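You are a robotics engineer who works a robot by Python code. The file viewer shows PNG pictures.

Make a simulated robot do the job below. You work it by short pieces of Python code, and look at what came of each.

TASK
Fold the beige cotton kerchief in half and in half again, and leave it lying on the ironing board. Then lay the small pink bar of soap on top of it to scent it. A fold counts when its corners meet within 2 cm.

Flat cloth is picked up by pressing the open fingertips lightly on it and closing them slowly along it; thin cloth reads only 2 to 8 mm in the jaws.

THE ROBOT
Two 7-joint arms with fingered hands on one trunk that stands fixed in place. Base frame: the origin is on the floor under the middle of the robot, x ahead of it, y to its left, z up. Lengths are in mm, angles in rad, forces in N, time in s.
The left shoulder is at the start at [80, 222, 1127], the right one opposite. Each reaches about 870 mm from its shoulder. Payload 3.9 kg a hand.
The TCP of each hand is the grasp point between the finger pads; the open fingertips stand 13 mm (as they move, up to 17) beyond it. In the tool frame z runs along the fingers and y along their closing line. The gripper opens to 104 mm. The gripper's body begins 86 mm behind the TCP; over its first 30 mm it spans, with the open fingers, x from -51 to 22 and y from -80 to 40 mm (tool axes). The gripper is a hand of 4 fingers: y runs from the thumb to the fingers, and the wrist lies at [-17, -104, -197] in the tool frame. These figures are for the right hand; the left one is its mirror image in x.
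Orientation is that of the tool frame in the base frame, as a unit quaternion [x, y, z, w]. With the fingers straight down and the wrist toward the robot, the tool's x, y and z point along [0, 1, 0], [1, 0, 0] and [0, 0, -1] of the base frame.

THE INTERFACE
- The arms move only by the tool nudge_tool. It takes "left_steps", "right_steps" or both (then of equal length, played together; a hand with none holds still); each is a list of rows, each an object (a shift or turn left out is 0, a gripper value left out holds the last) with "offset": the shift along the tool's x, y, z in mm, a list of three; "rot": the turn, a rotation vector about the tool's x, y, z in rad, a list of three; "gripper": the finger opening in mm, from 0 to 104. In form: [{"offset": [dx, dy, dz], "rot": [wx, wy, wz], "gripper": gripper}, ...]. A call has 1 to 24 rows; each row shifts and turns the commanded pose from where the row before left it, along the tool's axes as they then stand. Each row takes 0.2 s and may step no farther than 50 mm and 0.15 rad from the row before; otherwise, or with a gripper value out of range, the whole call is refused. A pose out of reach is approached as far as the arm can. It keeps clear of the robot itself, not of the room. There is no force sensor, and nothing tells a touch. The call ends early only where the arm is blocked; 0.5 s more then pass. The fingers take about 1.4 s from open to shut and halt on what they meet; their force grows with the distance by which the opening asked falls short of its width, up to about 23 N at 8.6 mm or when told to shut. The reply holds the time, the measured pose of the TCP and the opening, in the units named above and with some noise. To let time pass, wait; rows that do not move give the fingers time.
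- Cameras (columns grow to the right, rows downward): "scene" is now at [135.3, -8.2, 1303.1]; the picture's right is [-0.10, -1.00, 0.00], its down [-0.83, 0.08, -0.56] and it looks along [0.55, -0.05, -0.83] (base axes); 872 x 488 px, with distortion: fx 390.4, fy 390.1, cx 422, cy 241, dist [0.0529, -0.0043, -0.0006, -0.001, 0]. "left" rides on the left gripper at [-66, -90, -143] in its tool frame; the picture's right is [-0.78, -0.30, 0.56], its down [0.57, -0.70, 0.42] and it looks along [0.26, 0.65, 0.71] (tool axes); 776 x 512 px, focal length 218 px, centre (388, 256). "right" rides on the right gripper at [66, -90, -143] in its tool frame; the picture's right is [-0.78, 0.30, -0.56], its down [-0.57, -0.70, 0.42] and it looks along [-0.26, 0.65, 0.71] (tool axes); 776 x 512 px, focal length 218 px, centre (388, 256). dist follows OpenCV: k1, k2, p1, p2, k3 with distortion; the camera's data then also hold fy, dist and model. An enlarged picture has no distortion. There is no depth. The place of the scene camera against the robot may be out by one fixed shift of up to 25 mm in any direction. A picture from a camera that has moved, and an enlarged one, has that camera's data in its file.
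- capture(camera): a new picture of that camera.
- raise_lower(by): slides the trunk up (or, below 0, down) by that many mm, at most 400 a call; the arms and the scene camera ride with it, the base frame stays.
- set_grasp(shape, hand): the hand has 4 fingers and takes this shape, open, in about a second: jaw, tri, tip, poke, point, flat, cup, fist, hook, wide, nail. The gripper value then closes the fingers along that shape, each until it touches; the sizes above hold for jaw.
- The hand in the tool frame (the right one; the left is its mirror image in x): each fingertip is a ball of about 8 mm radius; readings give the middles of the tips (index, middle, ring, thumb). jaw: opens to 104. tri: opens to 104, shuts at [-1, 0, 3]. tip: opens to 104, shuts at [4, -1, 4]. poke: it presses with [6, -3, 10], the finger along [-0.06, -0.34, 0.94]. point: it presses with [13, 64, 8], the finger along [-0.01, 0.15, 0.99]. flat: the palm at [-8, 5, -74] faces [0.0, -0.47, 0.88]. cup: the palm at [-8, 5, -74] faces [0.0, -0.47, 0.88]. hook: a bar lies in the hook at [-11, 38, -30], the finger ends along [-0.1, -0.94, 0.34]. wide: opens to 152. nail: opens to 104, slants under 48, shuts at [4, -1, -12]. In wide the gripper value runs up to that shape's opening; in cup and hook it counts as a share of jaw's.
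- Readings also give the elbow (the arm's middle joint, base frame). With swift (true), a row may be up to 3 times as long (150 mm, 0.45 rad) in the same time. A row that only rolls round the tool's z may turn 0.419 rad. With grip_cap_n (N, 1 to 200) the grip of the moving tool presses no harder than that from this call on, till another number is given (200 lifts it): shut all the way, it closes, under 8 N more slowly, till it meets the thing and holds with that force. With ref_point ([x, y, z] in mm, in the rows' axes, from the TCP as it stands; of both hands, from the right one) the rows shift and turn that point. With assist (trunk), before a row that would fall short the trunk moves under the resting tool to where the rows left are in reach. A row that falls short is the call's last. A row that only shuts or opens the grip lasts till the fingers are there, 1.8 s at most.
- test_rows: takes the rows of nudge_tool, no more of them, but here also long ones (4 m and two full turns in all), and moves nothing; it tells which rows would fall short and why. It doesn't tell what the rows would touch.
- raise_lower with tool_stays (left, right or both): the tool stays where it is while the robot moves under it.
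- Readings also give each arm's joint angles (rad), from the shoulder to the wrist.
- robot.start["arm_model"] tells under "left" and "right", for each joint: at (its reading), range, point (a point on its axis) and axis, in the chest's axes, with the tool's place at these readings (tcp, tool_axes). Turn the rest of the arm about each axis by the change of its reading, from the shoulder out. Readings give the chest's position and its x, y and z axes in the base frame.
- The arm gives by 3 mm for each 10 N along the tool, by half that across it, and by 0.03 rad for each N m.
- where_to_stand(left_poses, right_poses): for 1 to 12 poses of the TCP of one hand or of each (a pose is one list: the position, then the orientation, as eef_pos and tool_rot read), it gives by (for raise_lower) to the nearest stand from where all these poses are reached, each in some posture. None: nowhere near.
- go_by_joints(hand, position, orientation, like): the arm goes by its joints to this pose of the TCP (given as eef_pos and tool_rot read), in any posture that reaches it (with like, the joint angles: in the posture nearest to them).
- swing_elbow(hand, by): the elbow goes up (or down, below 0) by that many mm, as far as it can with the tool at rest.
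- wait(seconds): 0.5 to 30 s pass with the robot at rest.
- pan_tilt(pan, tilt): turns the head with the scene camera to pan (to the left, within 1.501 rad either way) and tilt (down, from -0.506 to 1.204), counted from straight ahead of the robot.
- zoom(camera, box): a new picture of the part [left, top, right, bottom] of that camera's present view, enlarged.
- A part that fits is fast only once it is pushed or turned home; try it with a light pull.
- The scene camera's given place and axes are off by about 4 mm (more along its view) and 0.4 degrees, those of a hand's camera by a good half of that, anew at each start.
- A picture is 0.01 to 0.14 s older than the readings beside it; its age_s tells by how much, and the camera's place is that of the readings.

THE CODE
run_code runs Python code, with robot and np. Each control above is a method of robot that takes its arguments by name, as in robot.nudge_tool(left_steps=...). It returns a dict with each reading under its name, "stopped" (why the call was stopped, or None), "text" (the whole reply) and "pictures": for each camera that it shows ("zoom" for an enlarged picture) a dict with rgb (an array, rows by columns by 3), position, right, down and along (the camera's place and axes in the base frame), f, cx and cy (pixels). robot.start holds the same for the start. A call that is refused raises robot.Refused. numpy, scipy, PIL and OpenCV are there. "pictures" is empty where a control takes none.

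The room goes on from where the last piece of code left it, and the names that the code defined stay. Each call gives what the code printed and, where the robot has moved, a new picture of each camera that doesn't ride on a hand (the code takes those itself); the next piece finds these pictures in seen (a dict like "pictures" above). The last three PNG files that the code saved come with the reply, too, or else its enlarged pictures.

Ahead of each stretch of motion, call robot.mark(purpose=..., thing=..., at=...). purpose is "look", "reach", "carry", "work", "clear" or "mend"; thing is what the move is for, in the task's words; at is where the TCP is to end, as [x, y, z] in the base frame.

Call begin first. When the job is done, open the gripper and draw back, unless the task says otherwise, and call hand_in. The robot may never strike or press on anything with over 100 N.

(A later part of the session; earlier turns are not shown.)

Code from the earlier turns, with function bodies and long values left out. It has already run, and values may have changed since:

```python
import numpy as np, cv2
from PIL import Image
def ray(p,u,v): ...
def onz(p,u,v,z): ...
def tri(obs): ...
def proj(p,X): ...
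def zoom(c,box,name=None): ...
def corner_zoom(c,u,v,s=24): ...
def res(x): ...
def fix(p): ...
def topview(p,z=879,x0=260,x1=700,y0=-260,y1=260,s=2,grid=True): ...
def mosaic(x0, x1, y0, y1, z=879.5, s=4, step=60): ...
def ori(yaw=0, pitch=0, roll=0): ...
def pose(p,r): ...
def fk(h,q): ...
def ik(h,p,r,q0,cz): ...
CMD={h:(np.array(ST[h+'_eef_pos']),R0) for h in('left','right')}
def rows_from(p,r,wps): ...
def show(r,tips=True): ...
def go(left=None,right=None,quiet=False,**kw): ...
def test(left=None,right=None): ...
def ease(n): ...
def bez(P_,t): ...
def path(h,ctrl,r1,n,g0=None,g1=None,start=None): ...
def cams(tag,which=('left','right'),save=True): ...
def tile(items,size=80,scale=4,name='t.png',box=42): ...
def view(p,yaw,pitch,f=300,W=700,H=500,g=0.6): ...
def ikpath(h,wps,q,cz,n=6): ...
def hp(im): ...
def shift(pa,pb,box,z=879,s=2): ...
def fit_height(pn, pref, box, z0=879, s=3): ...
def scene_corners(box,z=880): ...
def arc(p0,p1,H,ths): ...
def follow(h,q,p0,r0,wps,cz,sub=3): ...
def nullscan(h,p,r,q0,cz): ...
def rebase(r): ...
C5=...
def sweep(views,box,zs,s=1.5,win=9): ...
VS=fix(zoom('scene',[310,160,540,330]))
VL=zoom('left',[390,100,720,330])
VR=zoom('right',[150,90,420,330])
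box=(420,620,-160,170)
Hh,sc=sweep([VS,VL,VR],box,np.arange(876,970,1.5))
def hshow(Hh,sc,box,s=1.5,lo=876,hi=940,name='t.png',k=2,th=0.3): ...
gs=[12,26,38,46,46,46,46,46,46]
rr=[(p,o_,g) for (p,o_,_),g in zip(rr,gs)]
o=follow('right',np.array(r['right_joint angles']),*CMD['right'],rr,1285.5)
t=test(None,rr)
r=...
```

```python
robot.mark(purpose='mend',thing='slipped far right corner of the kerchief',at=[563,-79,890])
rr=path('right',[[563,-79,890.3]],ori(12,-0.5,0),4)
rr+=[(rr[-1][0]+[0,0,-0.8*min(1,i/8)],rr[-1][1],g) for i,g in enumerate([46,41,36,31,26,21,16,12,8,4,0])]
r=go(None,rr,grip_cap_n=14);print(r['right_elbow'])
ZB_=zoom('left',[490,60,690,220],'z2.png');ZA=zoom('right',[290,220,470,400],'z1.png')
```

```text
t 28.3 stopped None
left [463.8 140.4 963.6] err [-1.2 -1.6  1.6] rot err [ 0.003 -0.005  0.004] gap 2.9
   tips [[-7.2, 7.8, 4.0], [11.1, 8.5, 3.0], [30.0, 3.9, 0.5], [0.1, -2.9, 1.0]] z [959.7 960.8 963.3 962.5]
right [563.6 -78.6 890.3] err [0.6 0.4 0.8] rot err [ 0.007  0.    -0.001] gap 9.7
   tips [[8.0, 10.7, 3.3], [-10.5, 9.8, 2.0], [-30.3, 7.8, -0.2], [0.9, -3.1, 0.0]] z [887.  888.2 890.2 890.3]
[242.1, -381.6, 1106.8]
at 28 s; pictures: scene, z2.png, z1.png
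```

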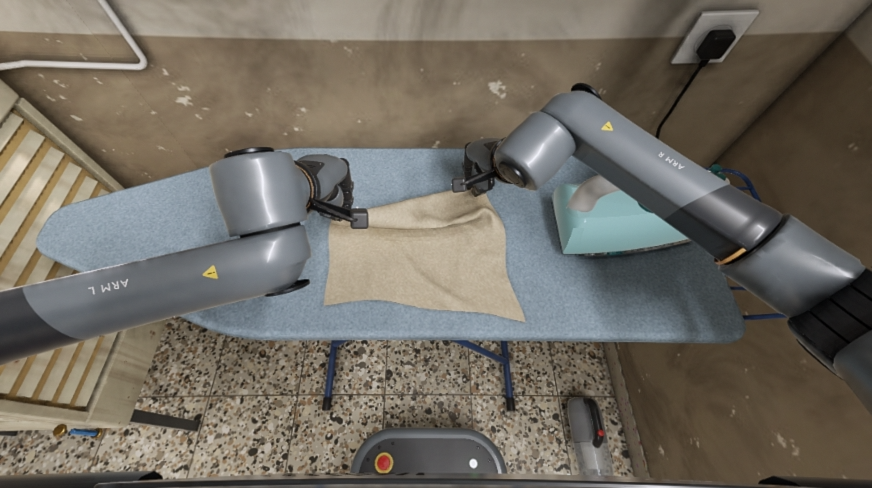

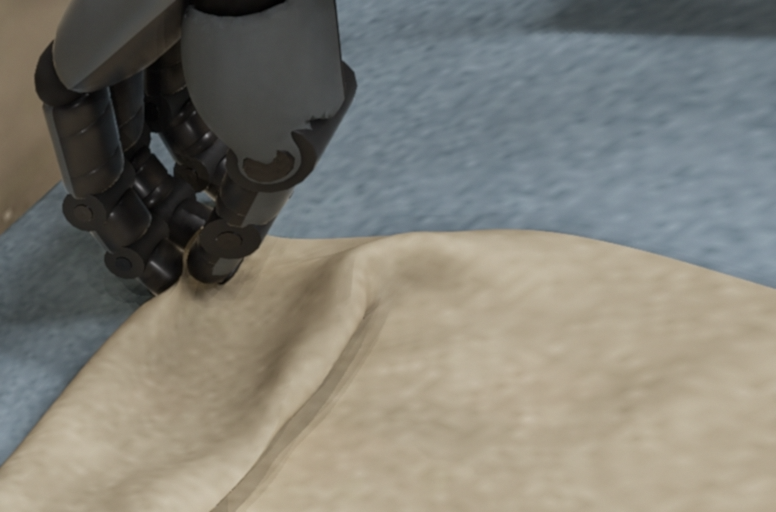

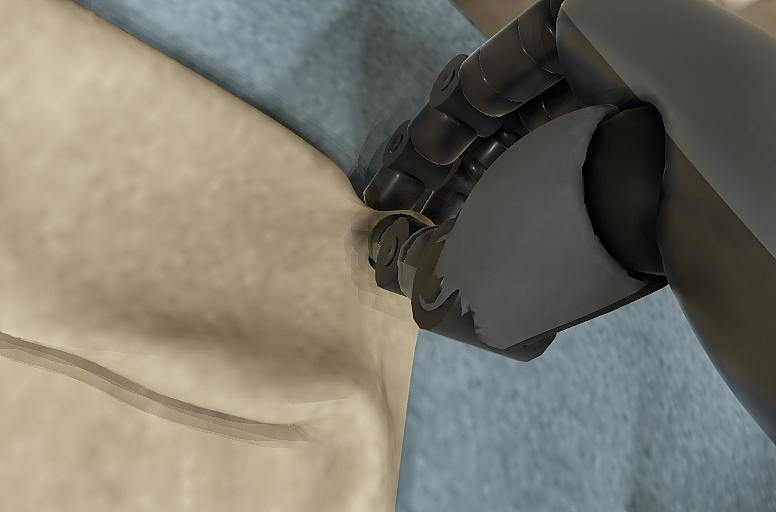

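```python
robot.mark(purpose='work',thing='first fold of the kerchief',at=[445,-110,957])
rr=path('right',[[563,-80,945],[505,-100,980],[445,-110,957]],ori(11,-1,7),11)
o=follow('right',np.array(r['right_joint angles']),*CMD['right'],rr,1285.5)
for a in o[::2]: print(a[0].round(2),round(a[1],1),a[2].round())
t=test(None,rr);print(t)
if 'every row' in t and max(a[2][2] for a in o)<1150:
    r=go(None,rr);print(r['right_elbow'],r['right_joint angles'])
    C7=cams('7');VS=fix(zoom('scene',[280,150,580,350],'z3.png'))
```

```text
[ 0.56  0.72 -0.71  1.7  -2.6   1.11 -2.51] 0.0 [ 244. -382. 1109.]
[ 0.56  0.75 -0.68  1.76 -2.55  1.15 -2.5 ] 0.0 [ 242. -391. 1115.]
[ 0.52  0.82 -0.63  1.88 -2.49  1.2  -2.47] 0.0 [ 230. -408. 1123.]
[ 0.44  0.91 -0.58  2.03 -2.45  1.22 -2.43] 0.0 [ 207. -430. 1130.]
[ 0.35  0.98 -0.54  2.14 -2.44  1.2  -2.38] 0.0 [ 181. -448. 1135.]
[ 0.29  1.02 -0.53  2.2  -2.45  1.17 -2.35] 0.0 [ 165. -457. 1138.]
every row is in reach
right fingertips at the last pose, as now bent (base frame): [[453.0, -101.0, 955.0], [457.0, -119.0, 953.0], [458.0, -138.0, 953.0], [442.0, -110.0, 957.0]]
t 31.1 stopped None
left [464.1 140.4 963.5] err [-0.9 -1.6  1.5] rot err [ 0.002 -0.004  0.004] gap 2.9
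   tips [[-7.2, 7.8, 4.0], [11.1, 8.5, 3.0], [30.0, 3.9, 0.5], [0.1, -2.9, 1.0]] z [959.6 960.7 963.2 962.4]
right [ 445.6 -109.7  956.8] err [ 0.6  0.3 -0.2] rot err [ 0.003  0.007 -0.002] gap 9.2
   tips [[8.0, 10.7, 3.3], [-10.5, 9.8, 2.0], [-30.3, 7.8, -0.2], [0.9, -3.1, 0.0]] z [954.3 953.3 953.  957. ]
[166.5, -454.6, 1139.4] [0.295, 1.023, -0.534, 2.197, -2.438, 1.169, -2.346]
at 32 s; pictures: scene, left_7.png, right_7.png, z3.png
```

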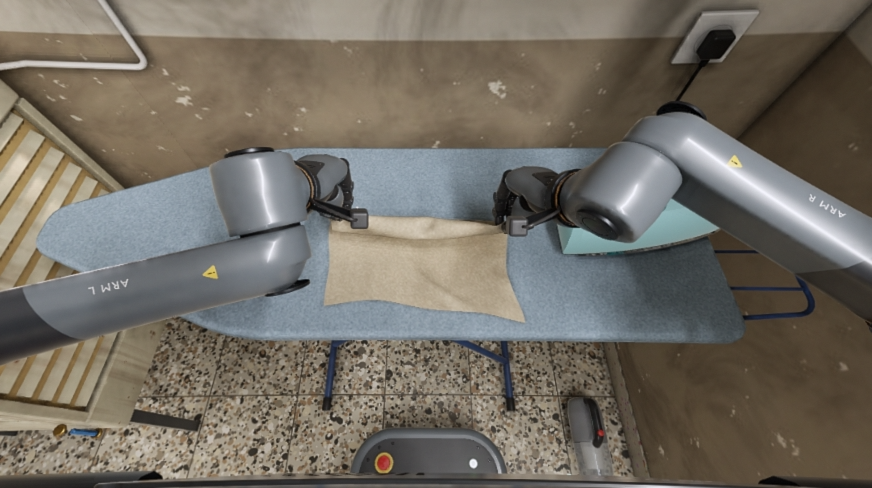

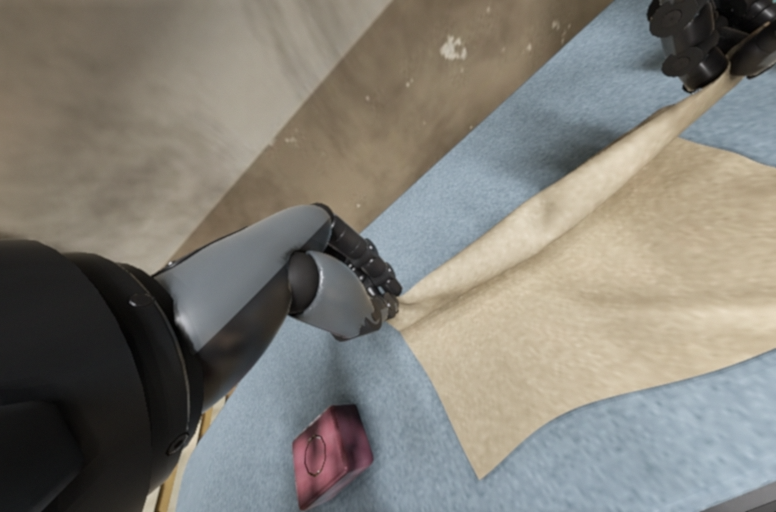

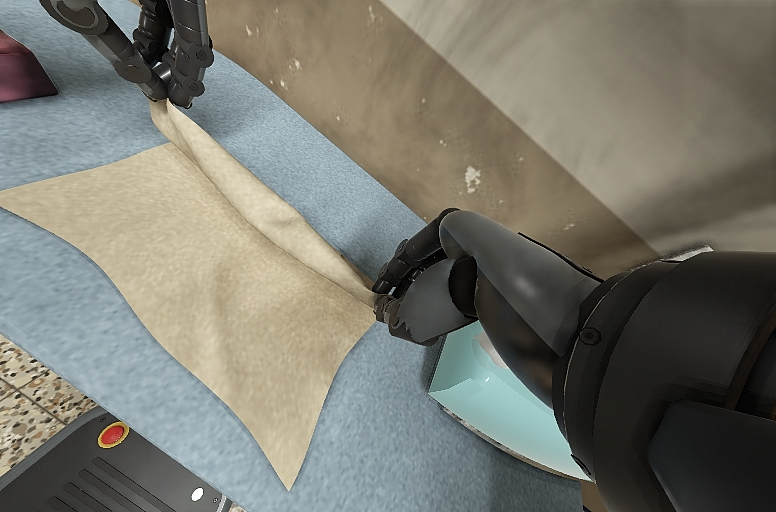

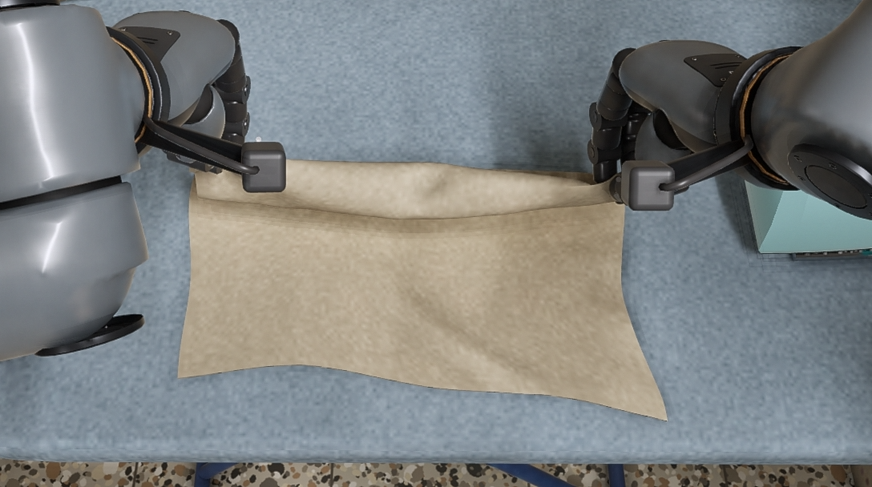

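```python
for nm,(u,v) in dict(NL=(178,377),NR=(667,421)).items(): print(nm,onz(VS,u,v,879.5).round(1))
print(onz(C7['left'],480,479,879.5).round(1),onz(C7['right'],289,491,879.5).round(1))
for a in[(11,0,7),(14,0,9),(14,5,10),(16,3,12)]:
    rr=path('right',[[400,-112,940],[376,-113,903]],ori(*a),8)
    o=follow('right',np.array(r['right_joint angles']),*CMD['right'],rr,1285.5)
    print(a,o[-1][0].round(2),round(o[-1][1],1),o[-1][2].round(),max(x[2][2] for x in o).round())
l=path('left',[[415,145,945],[387,147,905]],ori(-5,12),8)
o=follow('left',np.array(r['left_joint angles']),*CMD['left'],l,1285.5);print(o[-1][0].round(2),o[-1][2].round())
zoom('left',[620,20,776,150],'z1.png');zoom('right',[110,50,250,190],'z2.png');
```

```text
NL [346.9 169.5 879.5]
NR [ 317.9 -138.1  879.5]
[347.2 171.6 879.5] [ 319.1 -140.6  879.5]
(11, 0, 7) [ 0.07  1.08 -0.6   2.34 -2.68  1.05 -2.23] 0.0 [ 110. -470. 1137.] 1141.0
(14, 0, 9) [ 0.06  1.11 -0.58  2.31 -2.59  0.96 -2.3 ] 0.0 [ 108. -475. 1145.] 1146.0
(14, 5, 10) [-0.02  1.13 -0.56  2.34 -2.69  0.86 -2.26] 0.0 [  91. -479. 1148.] 1149.0
(16, 3, 12) [ 0.    1.15 -0.56  2.3  -2.56  0.81 -2.33] 0.0 [  95. -481. 1154.] 1154.0
[ 0.05  1.17 -1.13  2.38 -0.43 -1.09  1.53] [  94.  478. 1148.]
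at 32 s; pictures: z1.png, z2.png
```

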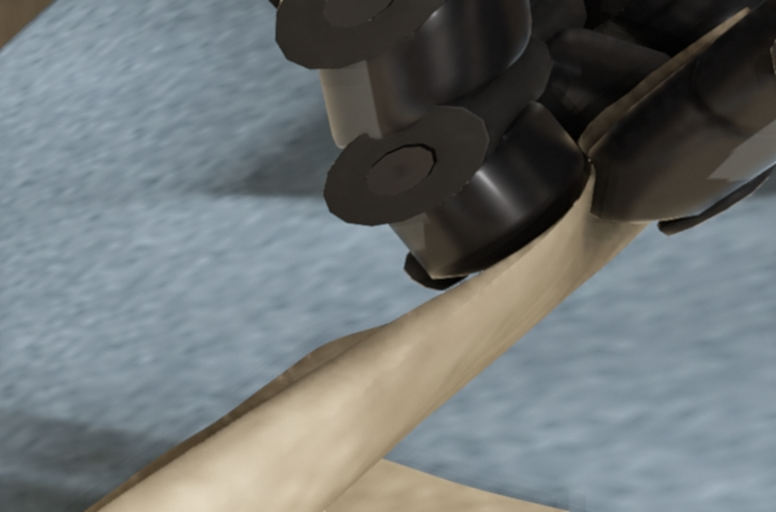

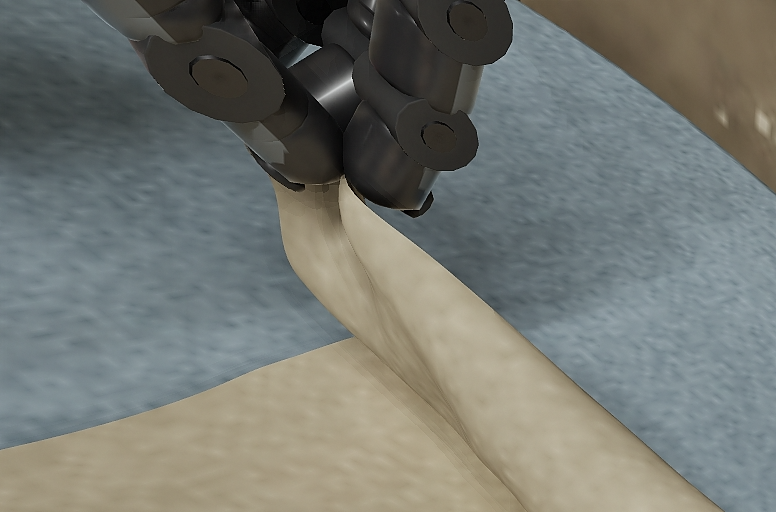

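```python
robot.mark(purpose='work',thing='first fold of the kerchief',at=[387,147,905])
l=path('left',[[415,145,945],[387,147,905]],ori(-5,12),9)
rr=path('right',[[400,-112,940],[375,-113,903]],ori(13,3,9),9)
t=test(l,rr);print(t)
if 'every row' in t:
    r=go(l,rr);print(r['right_elbow'],r['right_joint angles'],r['left_elbow'],r['chest position'])
    C8=cams('8');VS=fix(zoom('scene',[280,170,580,370],'z3.png'))
```

```text
every row is in reach
left fingertips at the last pose, as now bent (base frame): [[396.0, 138.0, 903.0], [396.0, 156.0, 904.0], [394.0, 176.0, 906.0], [384.0, 146.0, 903.0]]
right fingertips at the last pose, as now bent (base frame): [[383.0, -103.0, 902.0], [387.0, -121.0, 900.0], [390.0, -140.0, 898.0], [372.0, -113.0, 903.0]]
t 34.1 stopped None
left [385.6 146.7 904.3] err [-1.4 -0.3 -0.7] rot err [-0.003 -0.     0.003] gap 3.0
   tips [[-6.2, 7.2, 4.2], [11.1, 8.5, 3.0], [30.0, 3.9, 0.5], [0.1, -2.9, 1.0]] z [901.7 903.1 904.5 902.7]
right [ 374.3 -112.1  901.8] err [-0.7  0.9 -1.2] rot err [-0.001  0.004 -0.01 ] gap 9.1
   tips [[8.0, 10.7, 3.3], [-10.5, 9.8, 2.0], [-30.3, 7.8, -0.2], [0.9, -3.1, 0.0]] z [900.3 898.7 897.6 901.8]
[91.7, -475.8, 1139.5] [0.0, 1.101, -0.562, 2.347, -2.691, 0.948, -2.253] [92.0, 477.9, 1146.3] [-0.1, 0.1, 1285.4]
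at 34 s; pictures: scene, left_8.png, right_8.png, z3.png
```

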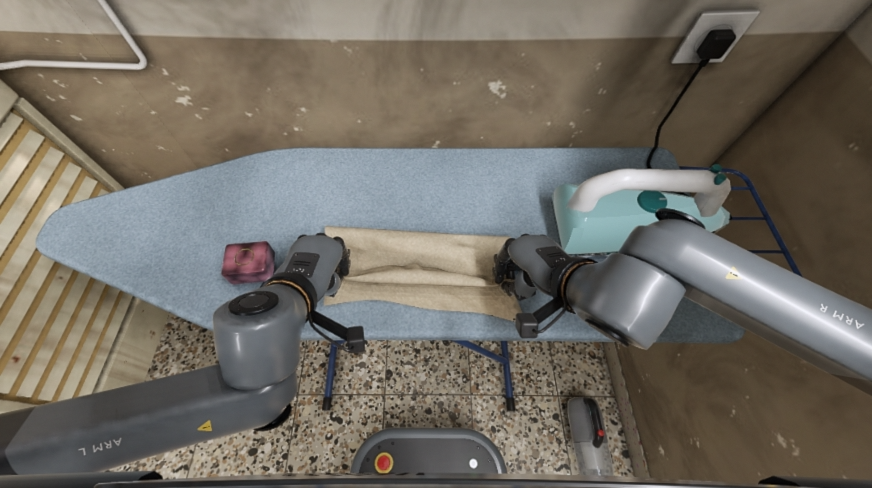

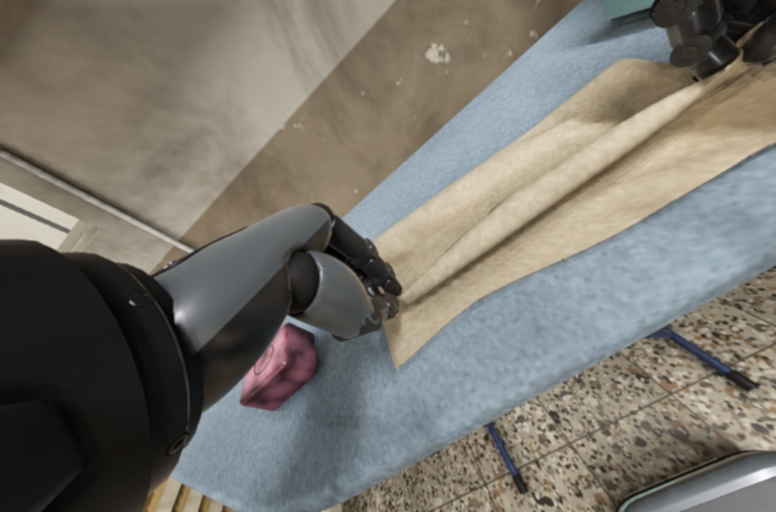

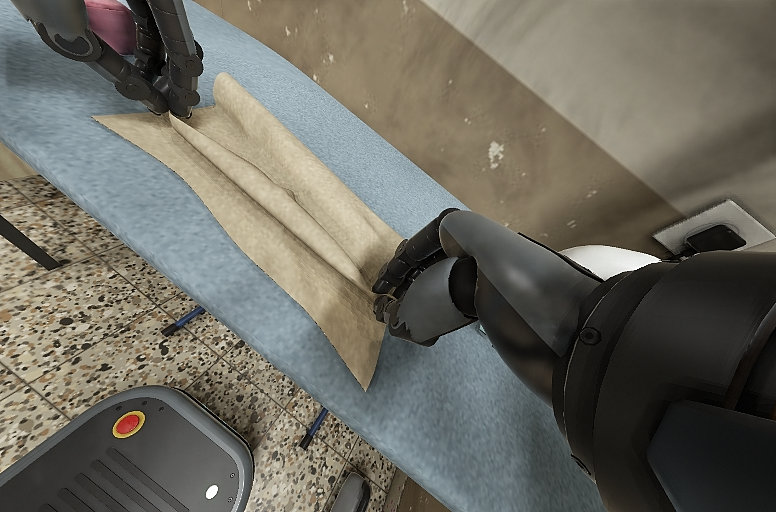

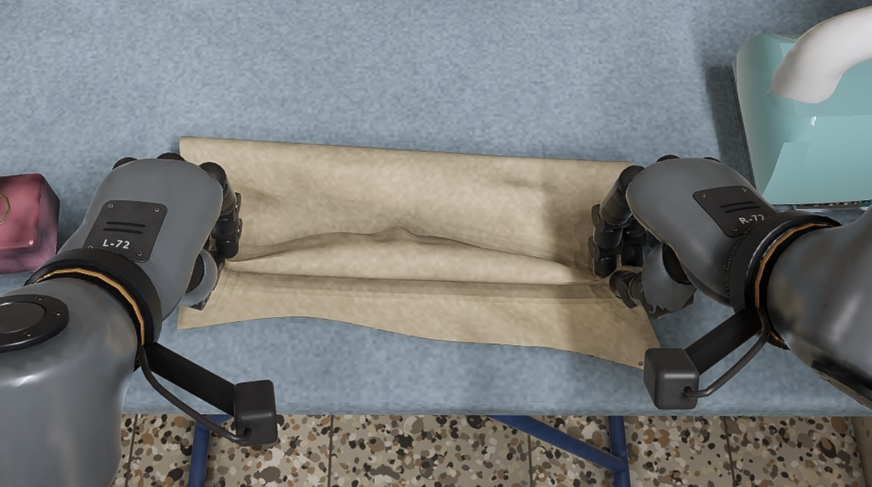

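```python
print('NL',onz(VS,178,328,879.5).round(1),onz(C8['left'],397,368,879.5).round(1),'NR',onz(C8['right'],366,391,879.5).round(1))
print('fold L',tri([(VS,181,138),(C8['right'],220,73)]))
print('fold R',tri([(VS,632,163),(C8['left'],622,59)]))
print('hem tip',tri([(VS,402,227),(C8['right'],291,189),(C8['left'],492,210)]))
Image.fromarray(topview(VS,885,290,540,-170,200,2.5)).save('top.png')
zoom('left',[580,0,776,160],'z1.png');zoom('right',[80,50,300,220],'z2.png');
```

```text
NL [347.3 169.4 879.5] [349.2 171.3 879.5] NR [ 318.7 -138.4  879.5]
fold L (array([466.64461164, 177.30502568, 909.25115783]), [4.086451622627516, 4.086451622627275])
fold R (array([ 457.43542511, -128.90601541,  897.34134472]), [0.9610827792552923, 0.96108277925537])
hem tip (array([417.77783087,  29.89588322, 885.11935173]), [2.9868803628468243, 0.4082405659150853, 2.6456624280352576])
at 34 s; pictures: top.png, z1.png, z2.png
```

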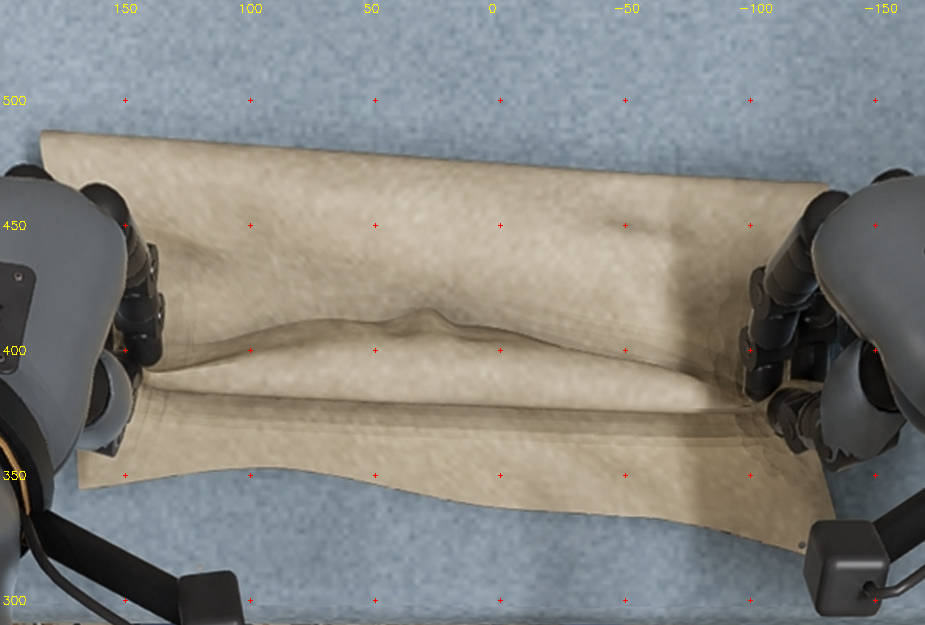

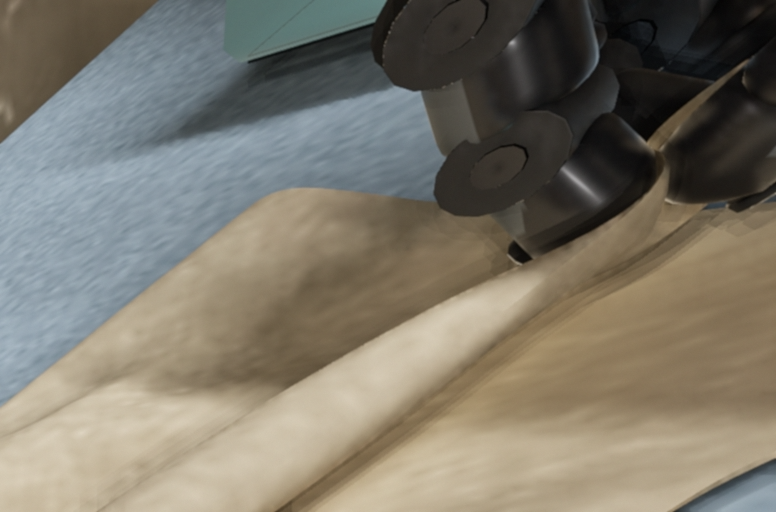

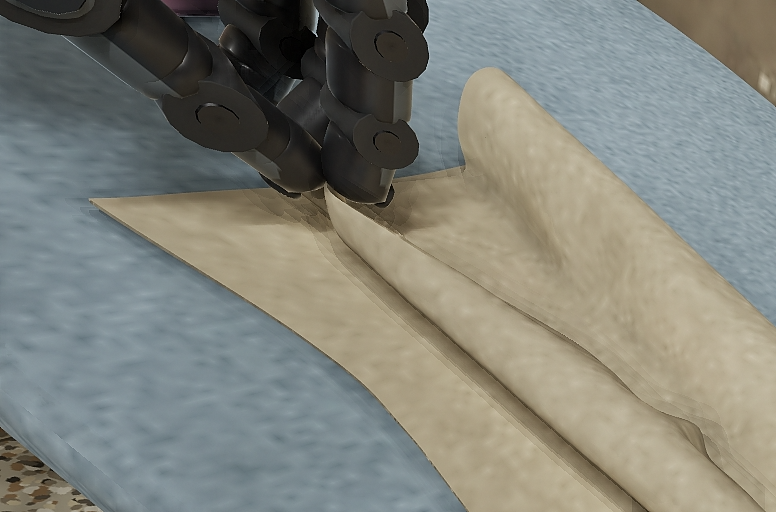

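```python
robot.mark(purpose='clear',thing='far edge of the kerchief',at=[387,147,905])
gs=[14,28,42,56,70]
l=[(CMD['left'][0]+[-1.0*i,0,0.8*i],CMD['left'][1],g) for i,g in enumerate(gs)]
rr=[(CMD['right'][0]+[-1.0*i,0,0.8*i],CMD['right'][1],g) for i,g in enumerate(gs)]
r=go(l,rr);print(r['right_elbow'])
C9=cams('9');VS=fix(zoom('scene',[280,170,580,370],'z3.png'))
```

```text
t 36.3 stopped None
left [383.2 145.7 908.1] err [ 0.2 -1.3 -0.1] rot err [-0.002  0.002  0.003] gap 67.1
   tips [[-11.4, 40.6, 4.9], [11.1, 40.5, 3.5], [32.8, 41.6, 1.3], [0.3, -42.1, 2.9]] z [911.7 913.  915.3 896.6]
right [ 369.9 -113.3  906.1] err [-1.1 -0.3 -0.1] rot err [-0.001  0.004 -0.01 ] gap 66.7
   tips [[10.1, 40.2, 5.3], [-11.3, 39.7, 3.9], [-33.8, 40.4, 0.9], [-0.3, -40.6, 4.2]] z [904.4 902.4 901.9 899.9]
[93.1, -473.0, 1143.7]
at 36 s; pictures: scene, left_9.png, right_9.png, z3.png
```

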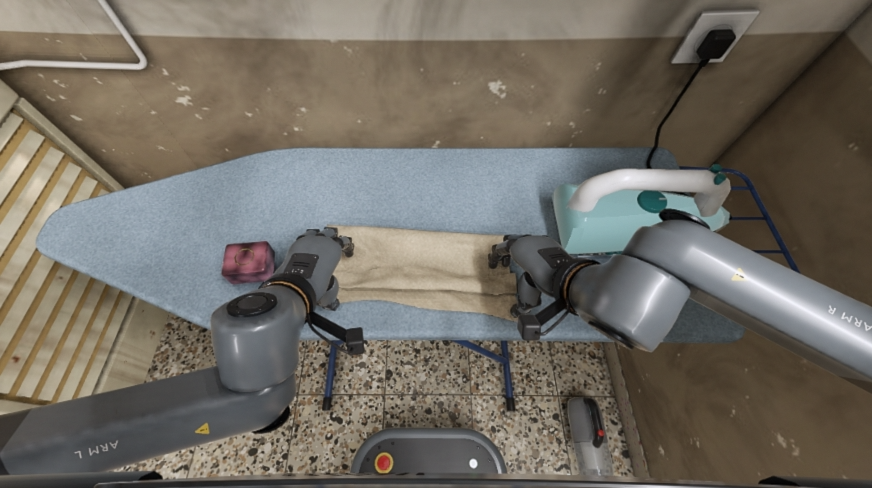

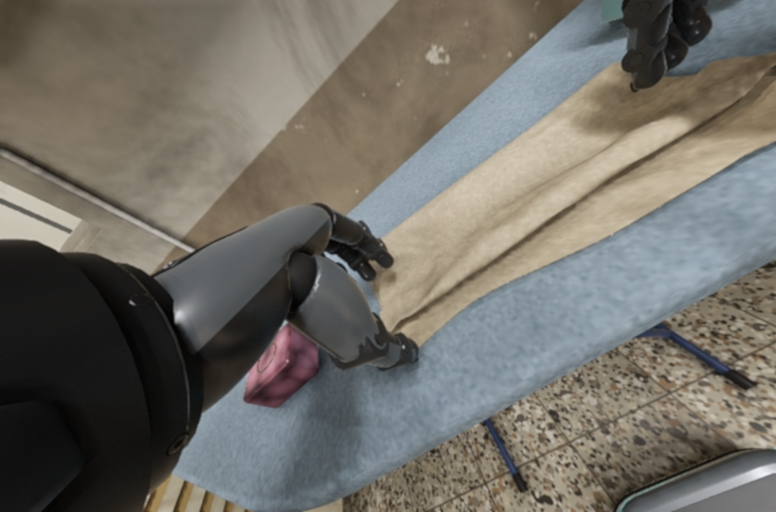

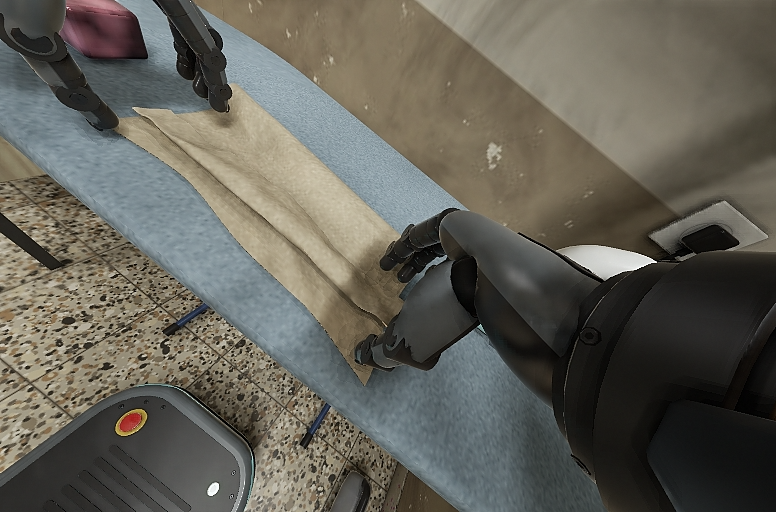

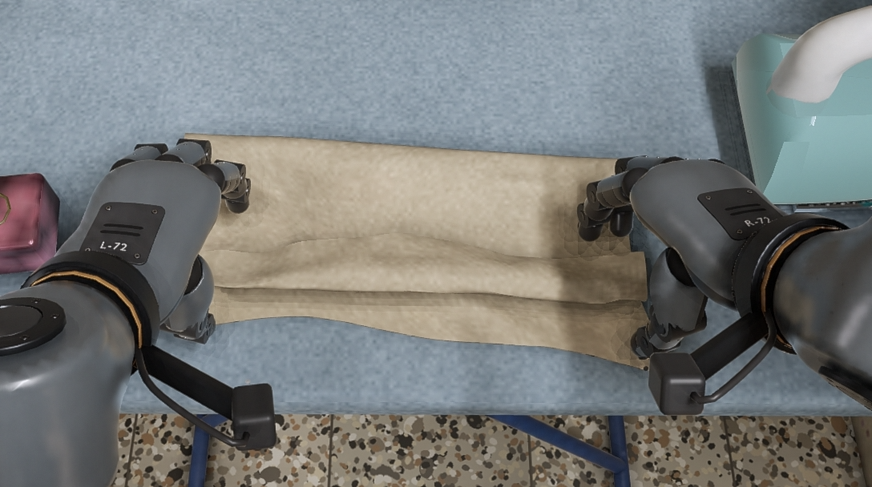

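```python
Image.fromarray(topview(VS,885,290,540,-170,200,2.5)).save('top.png')
ZL=zoom('left',[580,0,776,160],'z1.png');ZR=zoom('right',[90,60,270,190],'z2.png');
```

```text
at 36 s; pictures: top.png, z1.png, z2.png
```

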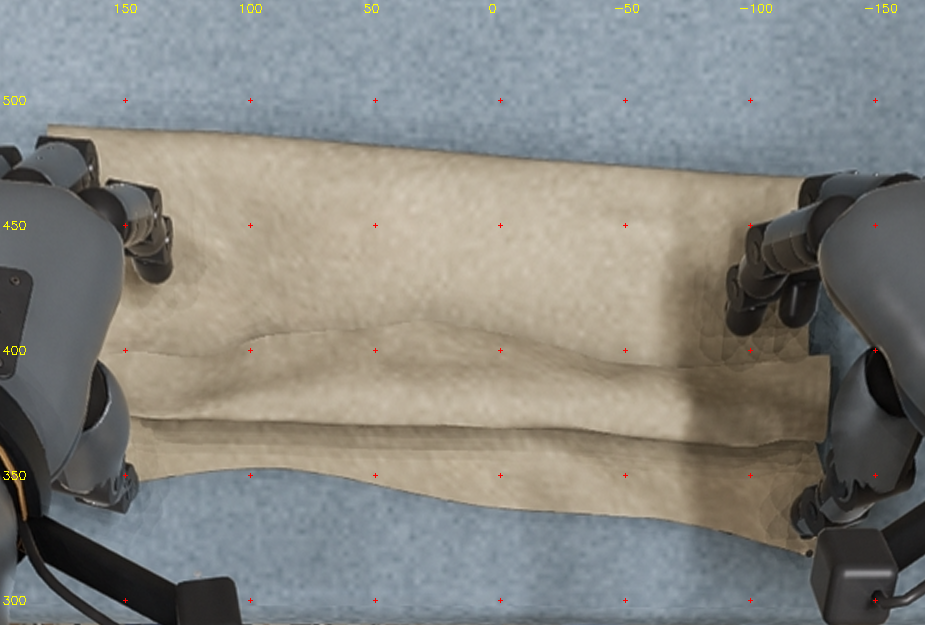

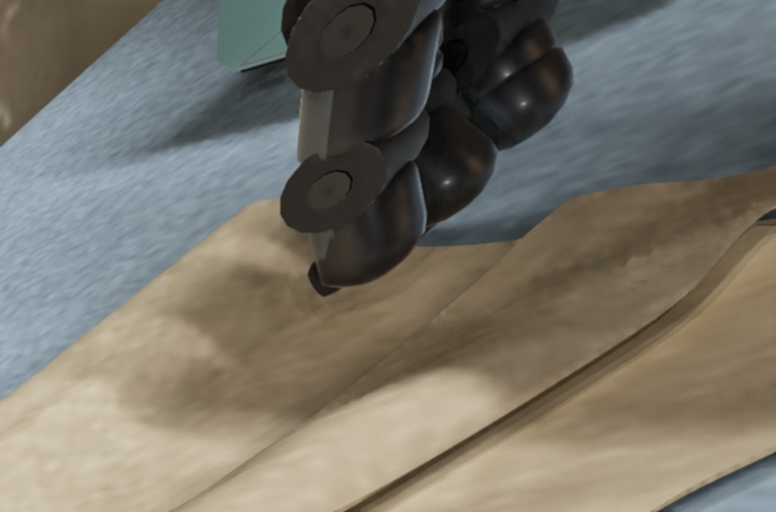

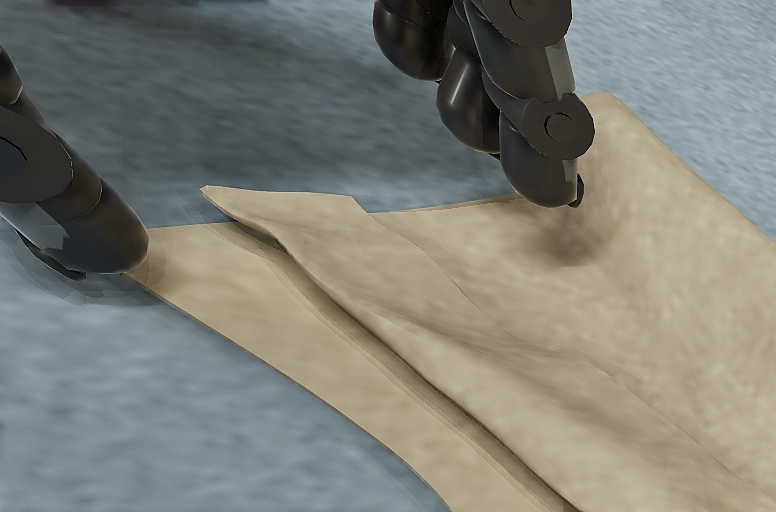

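```python
ZL2=zoom('left',[340,230,500,380],'z1.png');ZR2=zoom('right',[300,230,460,400],'z2.png');VS2=fix(zoom('scene',[440,220,550,330],'z3.png'))
```

```text
at 36 s; pictures: z1.png, z2.png, z3.png
```

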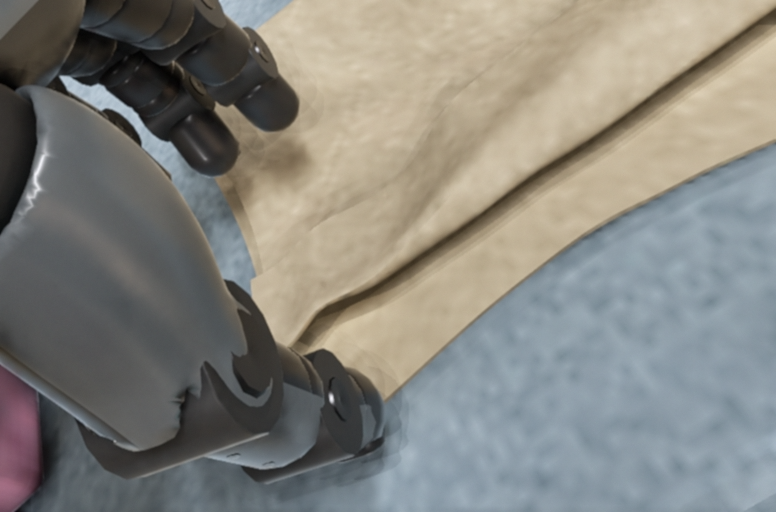

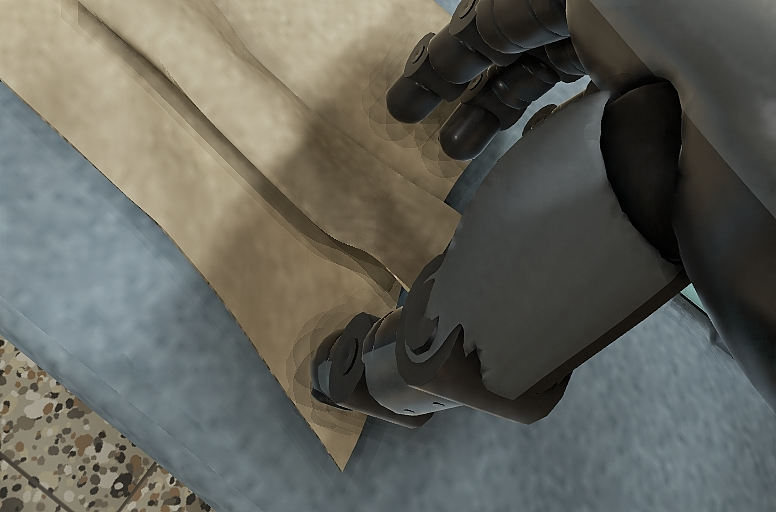

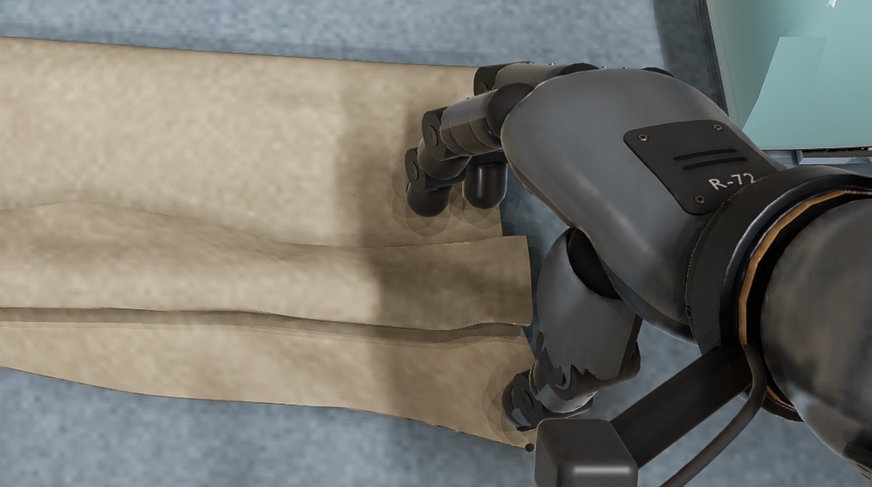

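```python
print('foldR',tri([(VS,620,159),(ZL,255,203)]),'foldL',tri([(VS,186,134),(ZR,592,93)]))
print('corner R',tri([(VS2,527,236),(ZL,568,200)]),'apex R',onz(VS2,531,324,886),'corner L',tri([(ZR,353,197),(ZL2,251,278)]))
qr=np.array(r['right_joint angles']);ql=np.array(r['left_joint angles'])
for top in[(8,0,0),(8,15,0),(8,25,0),(8,15,8),(0,25,0),(8,35,0)]:
    w=[([420,-100,935],ori(10,1,4)),([457,-85,890],ori(6,0,0)),([428,-85,890],ori(6,0,0)),([440,-86,960],ori(7,top[1]/2,top[2]/2)),([450,-87,1030],ori(*top)),([540,-92,950],ori(6,top[1]/2,0)),([580,-95,895],ori(4,0,0))]
    o=follow('right',qr,*CMD['right'],w,1285.5,4)
    print(top,[(a[2].round().tolist(),round(a[1])) for a in o[1:]],o[4][0].round(2))
for top in[(-4,0,0),(-4,15,0),(-4,25,0),(-4,35,0)]:
    w=[([440,140,935],ori(-4,5)),([475,130,890],ori(-4,0,0)),([446,130,890],ori(-4,0,0)),([457,129,960],ori(-4,top[1]/2,top[2]/2)),([467,128,1030],ori(*top)),([557,123,950],ori(-4,top[1]/2,0)),([597,120,895],ori(-4,0,0))]
    o=follow('left',ql,*CMD['left'],w,1285.5,4)
    print(top,[(a[2].round().tolist(),round(a[1])) for a in o[1:]],o[4][0].round(2))
```

```text
foldR (array([ 456.24111676, -121.14795635,  901.03549634]), [2.906519161455307, 2.906519161455085]) foldL (array([475.56951158, 176.525092  , 900.88860018]), [3.457132799235956, 3.4571327992362235])
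corner R (array([ 398.474515  , -131.88189198,  885.43200322]), [1.0766773824664069, 1.0766773824662077]) apex R [ 362.98200071 -129.3486186   886.        ] corner L (array([403.21865573, 171.67504528, 880.59447686]), [2.2282654654493133, 2.228265465449152])
(8, 0, 0) [([180.0, -411.0, 1091.0], 0), ([187.0, -428.0, 1113.0], 0), ([208.0, -434.0, 1136.0], 0), ([231.0, -434.0, 1158.0], 0), ([245.0, -405.0, 1134.0], 0), ([254.0, -381.0, 1118.0], 0)] [ 0.57  0.96 -0.59  2.27 -2.46  1.51 -2.22]
(8, 15, 0) [([180.0, -411.0, 1091.0], 0), ([187.0, -428.0, 1113.0], 0), ([192.0, -442.0, 1135.0], 0), ([199.0, -453.0, 1156.0], 0), ([231.0, -416.0, 1132.0], 0), ([256.0, -382.0, 1120.0], 0)] [ 0.45  1.03 -0.61  2.45 -2.76  1.37 -2.09]
(8, 25, 0) [([180.0, -411.0, 1091.0], 0), ([187.0, -428.0, 1113.0], 0), ([281.0, -436.0, 1269.0], 0), ([323.0, -268.0, 1477.0], 0), ([350.0, -255.0, 1435.0], 0), ([365.0, -207.0, 1404.0], 0)] [ 2.17  0.73 -2.28  2.46 -2.77  1.28 -0.62]
(8, 15, 8) [([180.0, -411.0, 1091.0], 0), ([187.0, -428.0, 1113.0], 0), ([182.0, -451.0, 1140.0], 0), ([175.0, -470.0, 1169.0], 0), ([232.0, -417.0, 1135.0], 0), ([257.0, -383.0, 1122.0], 0)] [ 0.36  1.12 -0.54  2.43 -2.65  1.17 -2.05]
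(0, 25, 0) [([180.0, -411.0, 1091.0], 0), ([187.0, -428.0, 1113.0], 0), ([281.0, -436.0, 1269.0], 0), ([327.0, -367.0, 1381.0], 0), ([336.0, -362.0, 1361.0], 0), ([357.0, -328.0, 1337.0], 0)] [ 1.71  1.01 -1.87  2.46 -2.78  1.5  -1.03]
(8, 35, 0) [([180.0, -411.0, 1091.0], 0), ([187.0, -428.0, 1113.0], 0), ([351.0, -298.0, 1406.0], 0), ([335.0, -182.0, 1464.0], 0), ([348.0, -193.0, 1443.0], 0), ([364.0, -200.0, 1406.0], 0)] [ 2.19  0.42 -2.36  2.45 -2.81  1.55 -0.33]
(-4, 0, 0) [([179.0, 441.0, 1125.0], 0), ([163.0, 449.0, 1126.0], 0), ([182.0, 456.0, 1149.0], 0), ([202.0, 456.0, 1166.0], 0), ([233.0, 418.0, 1137.0], 0), ([248.0, 390.0, 1120.0], 0)] [ 0.49  1.08 -0.84  2.46  0.46 -1.47  1.23]
(-4, 15, 0) [([179.0, 441.0, 1125.0], 0), ([163.0, 449.0, 1126.0], 0), ([163.0, 460.0, 1144.0], 0), ([111.0, 401.0, 1060.0], 0), ([172.0, 370.0, 1055.0], 0), ([210.0, 344.0, 1059.0], 0)] [ 0.06  0.73 -0.69  2.46 -0.11 -1.38  0.94]
(-4, 25, 0) [([179.0, 441.0, 1125.0], 0), ([163.0, 449.0, 1126.0], 0), ([151.0, 462.0, 1139.0], 0), ([116.0, 451.0, 1111.0], 0), ([187.0, 413.0, 1096.0], 0), ([235.0, 378.0, 1098.0], 0)] [ 0.1   0.99 -0.86  2.46 -0.34 -1.21  1.28]
(-4, 35, 0) [([179.0, 441.0, 1125.0], 0), ([163.0, 449.0, 1126.0], 0), ([139.0, 463.0, 1135.0], 0), ([124.0, 470.0, 1141.0], 0), ([198.0, 433.0, 1126.0], 0), ([253.0, 394.0, 1130.0], 0)] [ 0.16  1.12 -1.02  2.41 -0.64 -1.14  1.58]
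at 36 s; pictures: none, as the robot has not moved
```

```python
robot.mark(purpose='mend',thing='fold of the kerchief, to hang the turned-back hem open',at=[471,130,892])
l=path('left',[[385,145,945],[471,130,960],[471,130,891.5]],ori(-4,-2,0),11,70,42)
rr=path('right',[[372,-110,945],[453,-85,960],[453,-85,891.5]],ori(5,-2,0),11,70,42)
gs=[70,66,60,54,48,42,42,42,42,42,42]
l=[(p,o_,g) for (p,o_,_),g in zip(l,gs)];rr=[(p,o_,g) for (p,o_,_),g in zip(rr,gs)]
print(np.round([a[0] for a in rr]))
t=test(l,rr);print(t)
if 'every row' in t:
    r=go(l,rr);print(r['right_elbow'],r['right_joint angles'],r['left_elbow'],r['chest position'])
    C10=cams('10');VS=fix(zoom('scene',[280,150,580,350],'z3.png'))
```

```text
[[ 372. -112.  911.]
 [ 374. -111.  919.]
 [ 381. -109.  927.]
 [ 391. -105.  934.]
 [ 405. -100.  938.]
 [ 420.  -95.  938.]
 [ 434.  -91.  933.]
 [ 444.  -88.  924.]
 [ 450.  -86.  912.]
 [ 453.  -85.  900.]
 [ 453.  -85.  892.]]
every row is in reach
left fingertips at the last pose, as now bent (base frame): [[511.0, 115.0, 886.0], [512.0, 137.0, 886.0], [514.0, 159.0, 889.0], [429.0, 132.0, 890.0]]
right fingertips at the last pose, as now bent (base frame): [[493.0, -72.0, 885.0], [494.0, -93.0, 886.0], [496.0, -115.0, 889.0], [412.0, -90.0, 889.0]]
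t 38.8 stopped None
left [469.8 128.6 893. ] err [-1.2 -1.4  1.5] rot err [-0.001 -0.007 -0.002] gap 41.1
   tips [[-9.5, 27.9, 4.2], [11.4, 28.6, 3.8], [31.5, 29.0, 1.3], [0.0, -29.8, 3.0]] z [888.  888.4 890.8 890.8]
right [454.3 -84.6 891.5] err [1.3 0.4 0. ] rot err [ 0.003 -0.005 -0.001] gap 41.0
   tips [[8.6, 27.8, 4.7], [-11.2, 28.7, 4.1], [-31.5, 29.0, 0.8], [-0.5, -29.6, 3.3]] z [886.  886.5 889.8 889.1]
[184.4, -407.4, 1088.9] [0.328, 0.791, -0.696, 2.08, -2.787, 1.311, -2.255] [179.7, 444.6, 1122.9] [-1.0, -0.3, 1286.0]
at 39 s; pictures: scene, left_10.png, right_10.png, z3.png
```

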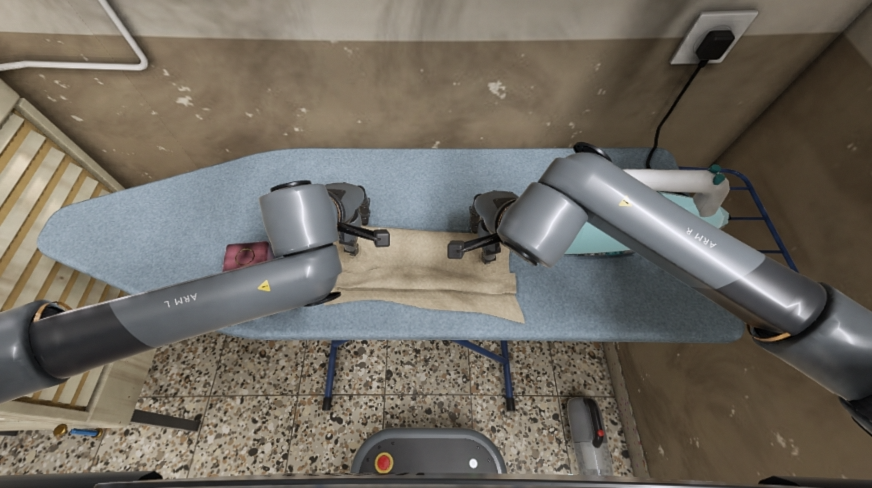

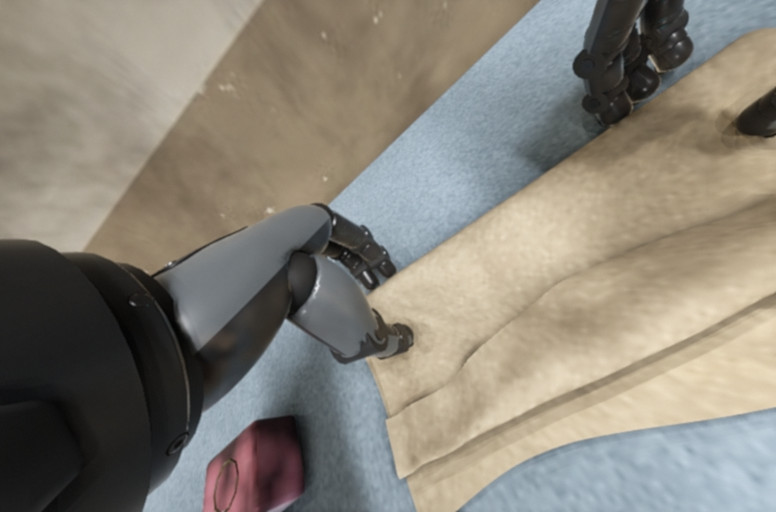

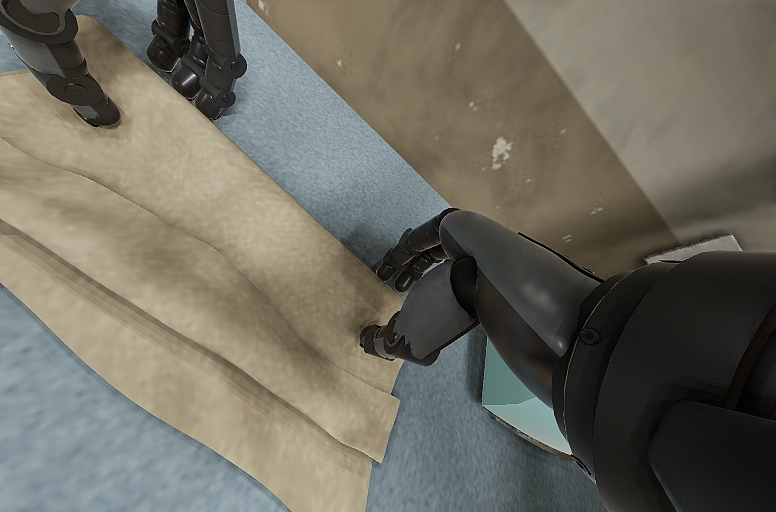

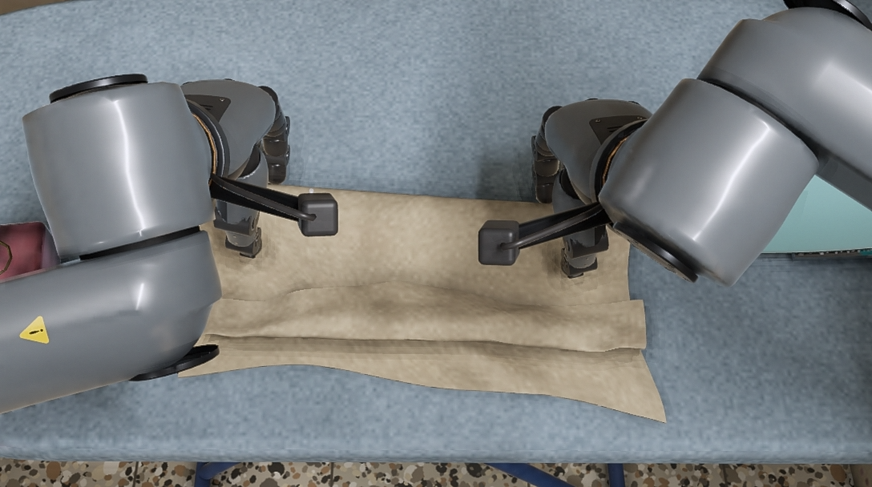

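```python
def close_on_thumb(h,g0,gs,dz=-1.0,frac=0.5):
    p,o_=CMD[h];d=o_.apply([0,-1,0]);d[2]=0;d/=np.linalg.norm(d)
    return [(p+d*(g0-g)*frac+[0,0,dz*(g0-g)/g0],o_,g) for g in gs]
gs=[38,33,28,23,18,13,8,4,0]
robot.mark(purpose='mend',thing='fold of the kerchief, to hang the turned-back hem open',at=[450,131,891])
l=close_on_thumb('left',42,gs,-1.0);rr=close_on_thumb('right',42,gs,-1.5)
l.append(l[-1]);rr.append(rr[-1])
r=go(l,rr,grip_cap_n=14);print(r['right_elbow'],r['right_joint angles'])
C11=cams('11');VS=fix(zoom('scene',[280,150,580,350],'z3.png'))
```

```text
t 41.4 stopped None
left [450.5 129.9 891.6] err [ 0.4 -1.6  1.1] rot err [-0.004 -0.009 -0.002] gap 8.1
   tips [[-8.2, 9.8, 2.8], [11.2, 9.2, 1.6], [29.9, 7.2, 0.6], [-1.2, -3.8, 0.3]] z [888.6 889.7 890.7 891.4]
right [432.8 -87.3 891.4] err [ 0.7 -0.5  1.4] rot err [ 0.003 -0.005 -0.001] gap 7.7
   tips [[8.3, 9.9, 3.0], [-10.5, 8.8, 1.6], [-29.7, 7.2, 1.3], [0.5, -3.8, -0.6]] z [888.1 889.5 889.8 892.1]
[172.0, -417.5, 1090.6] [0.279, 0.815, -0.696, 2.152, -2.813, 1.328, -2.232]
at 41 s; pictures: scene, left_11.png, right_11.png, z3.png
```

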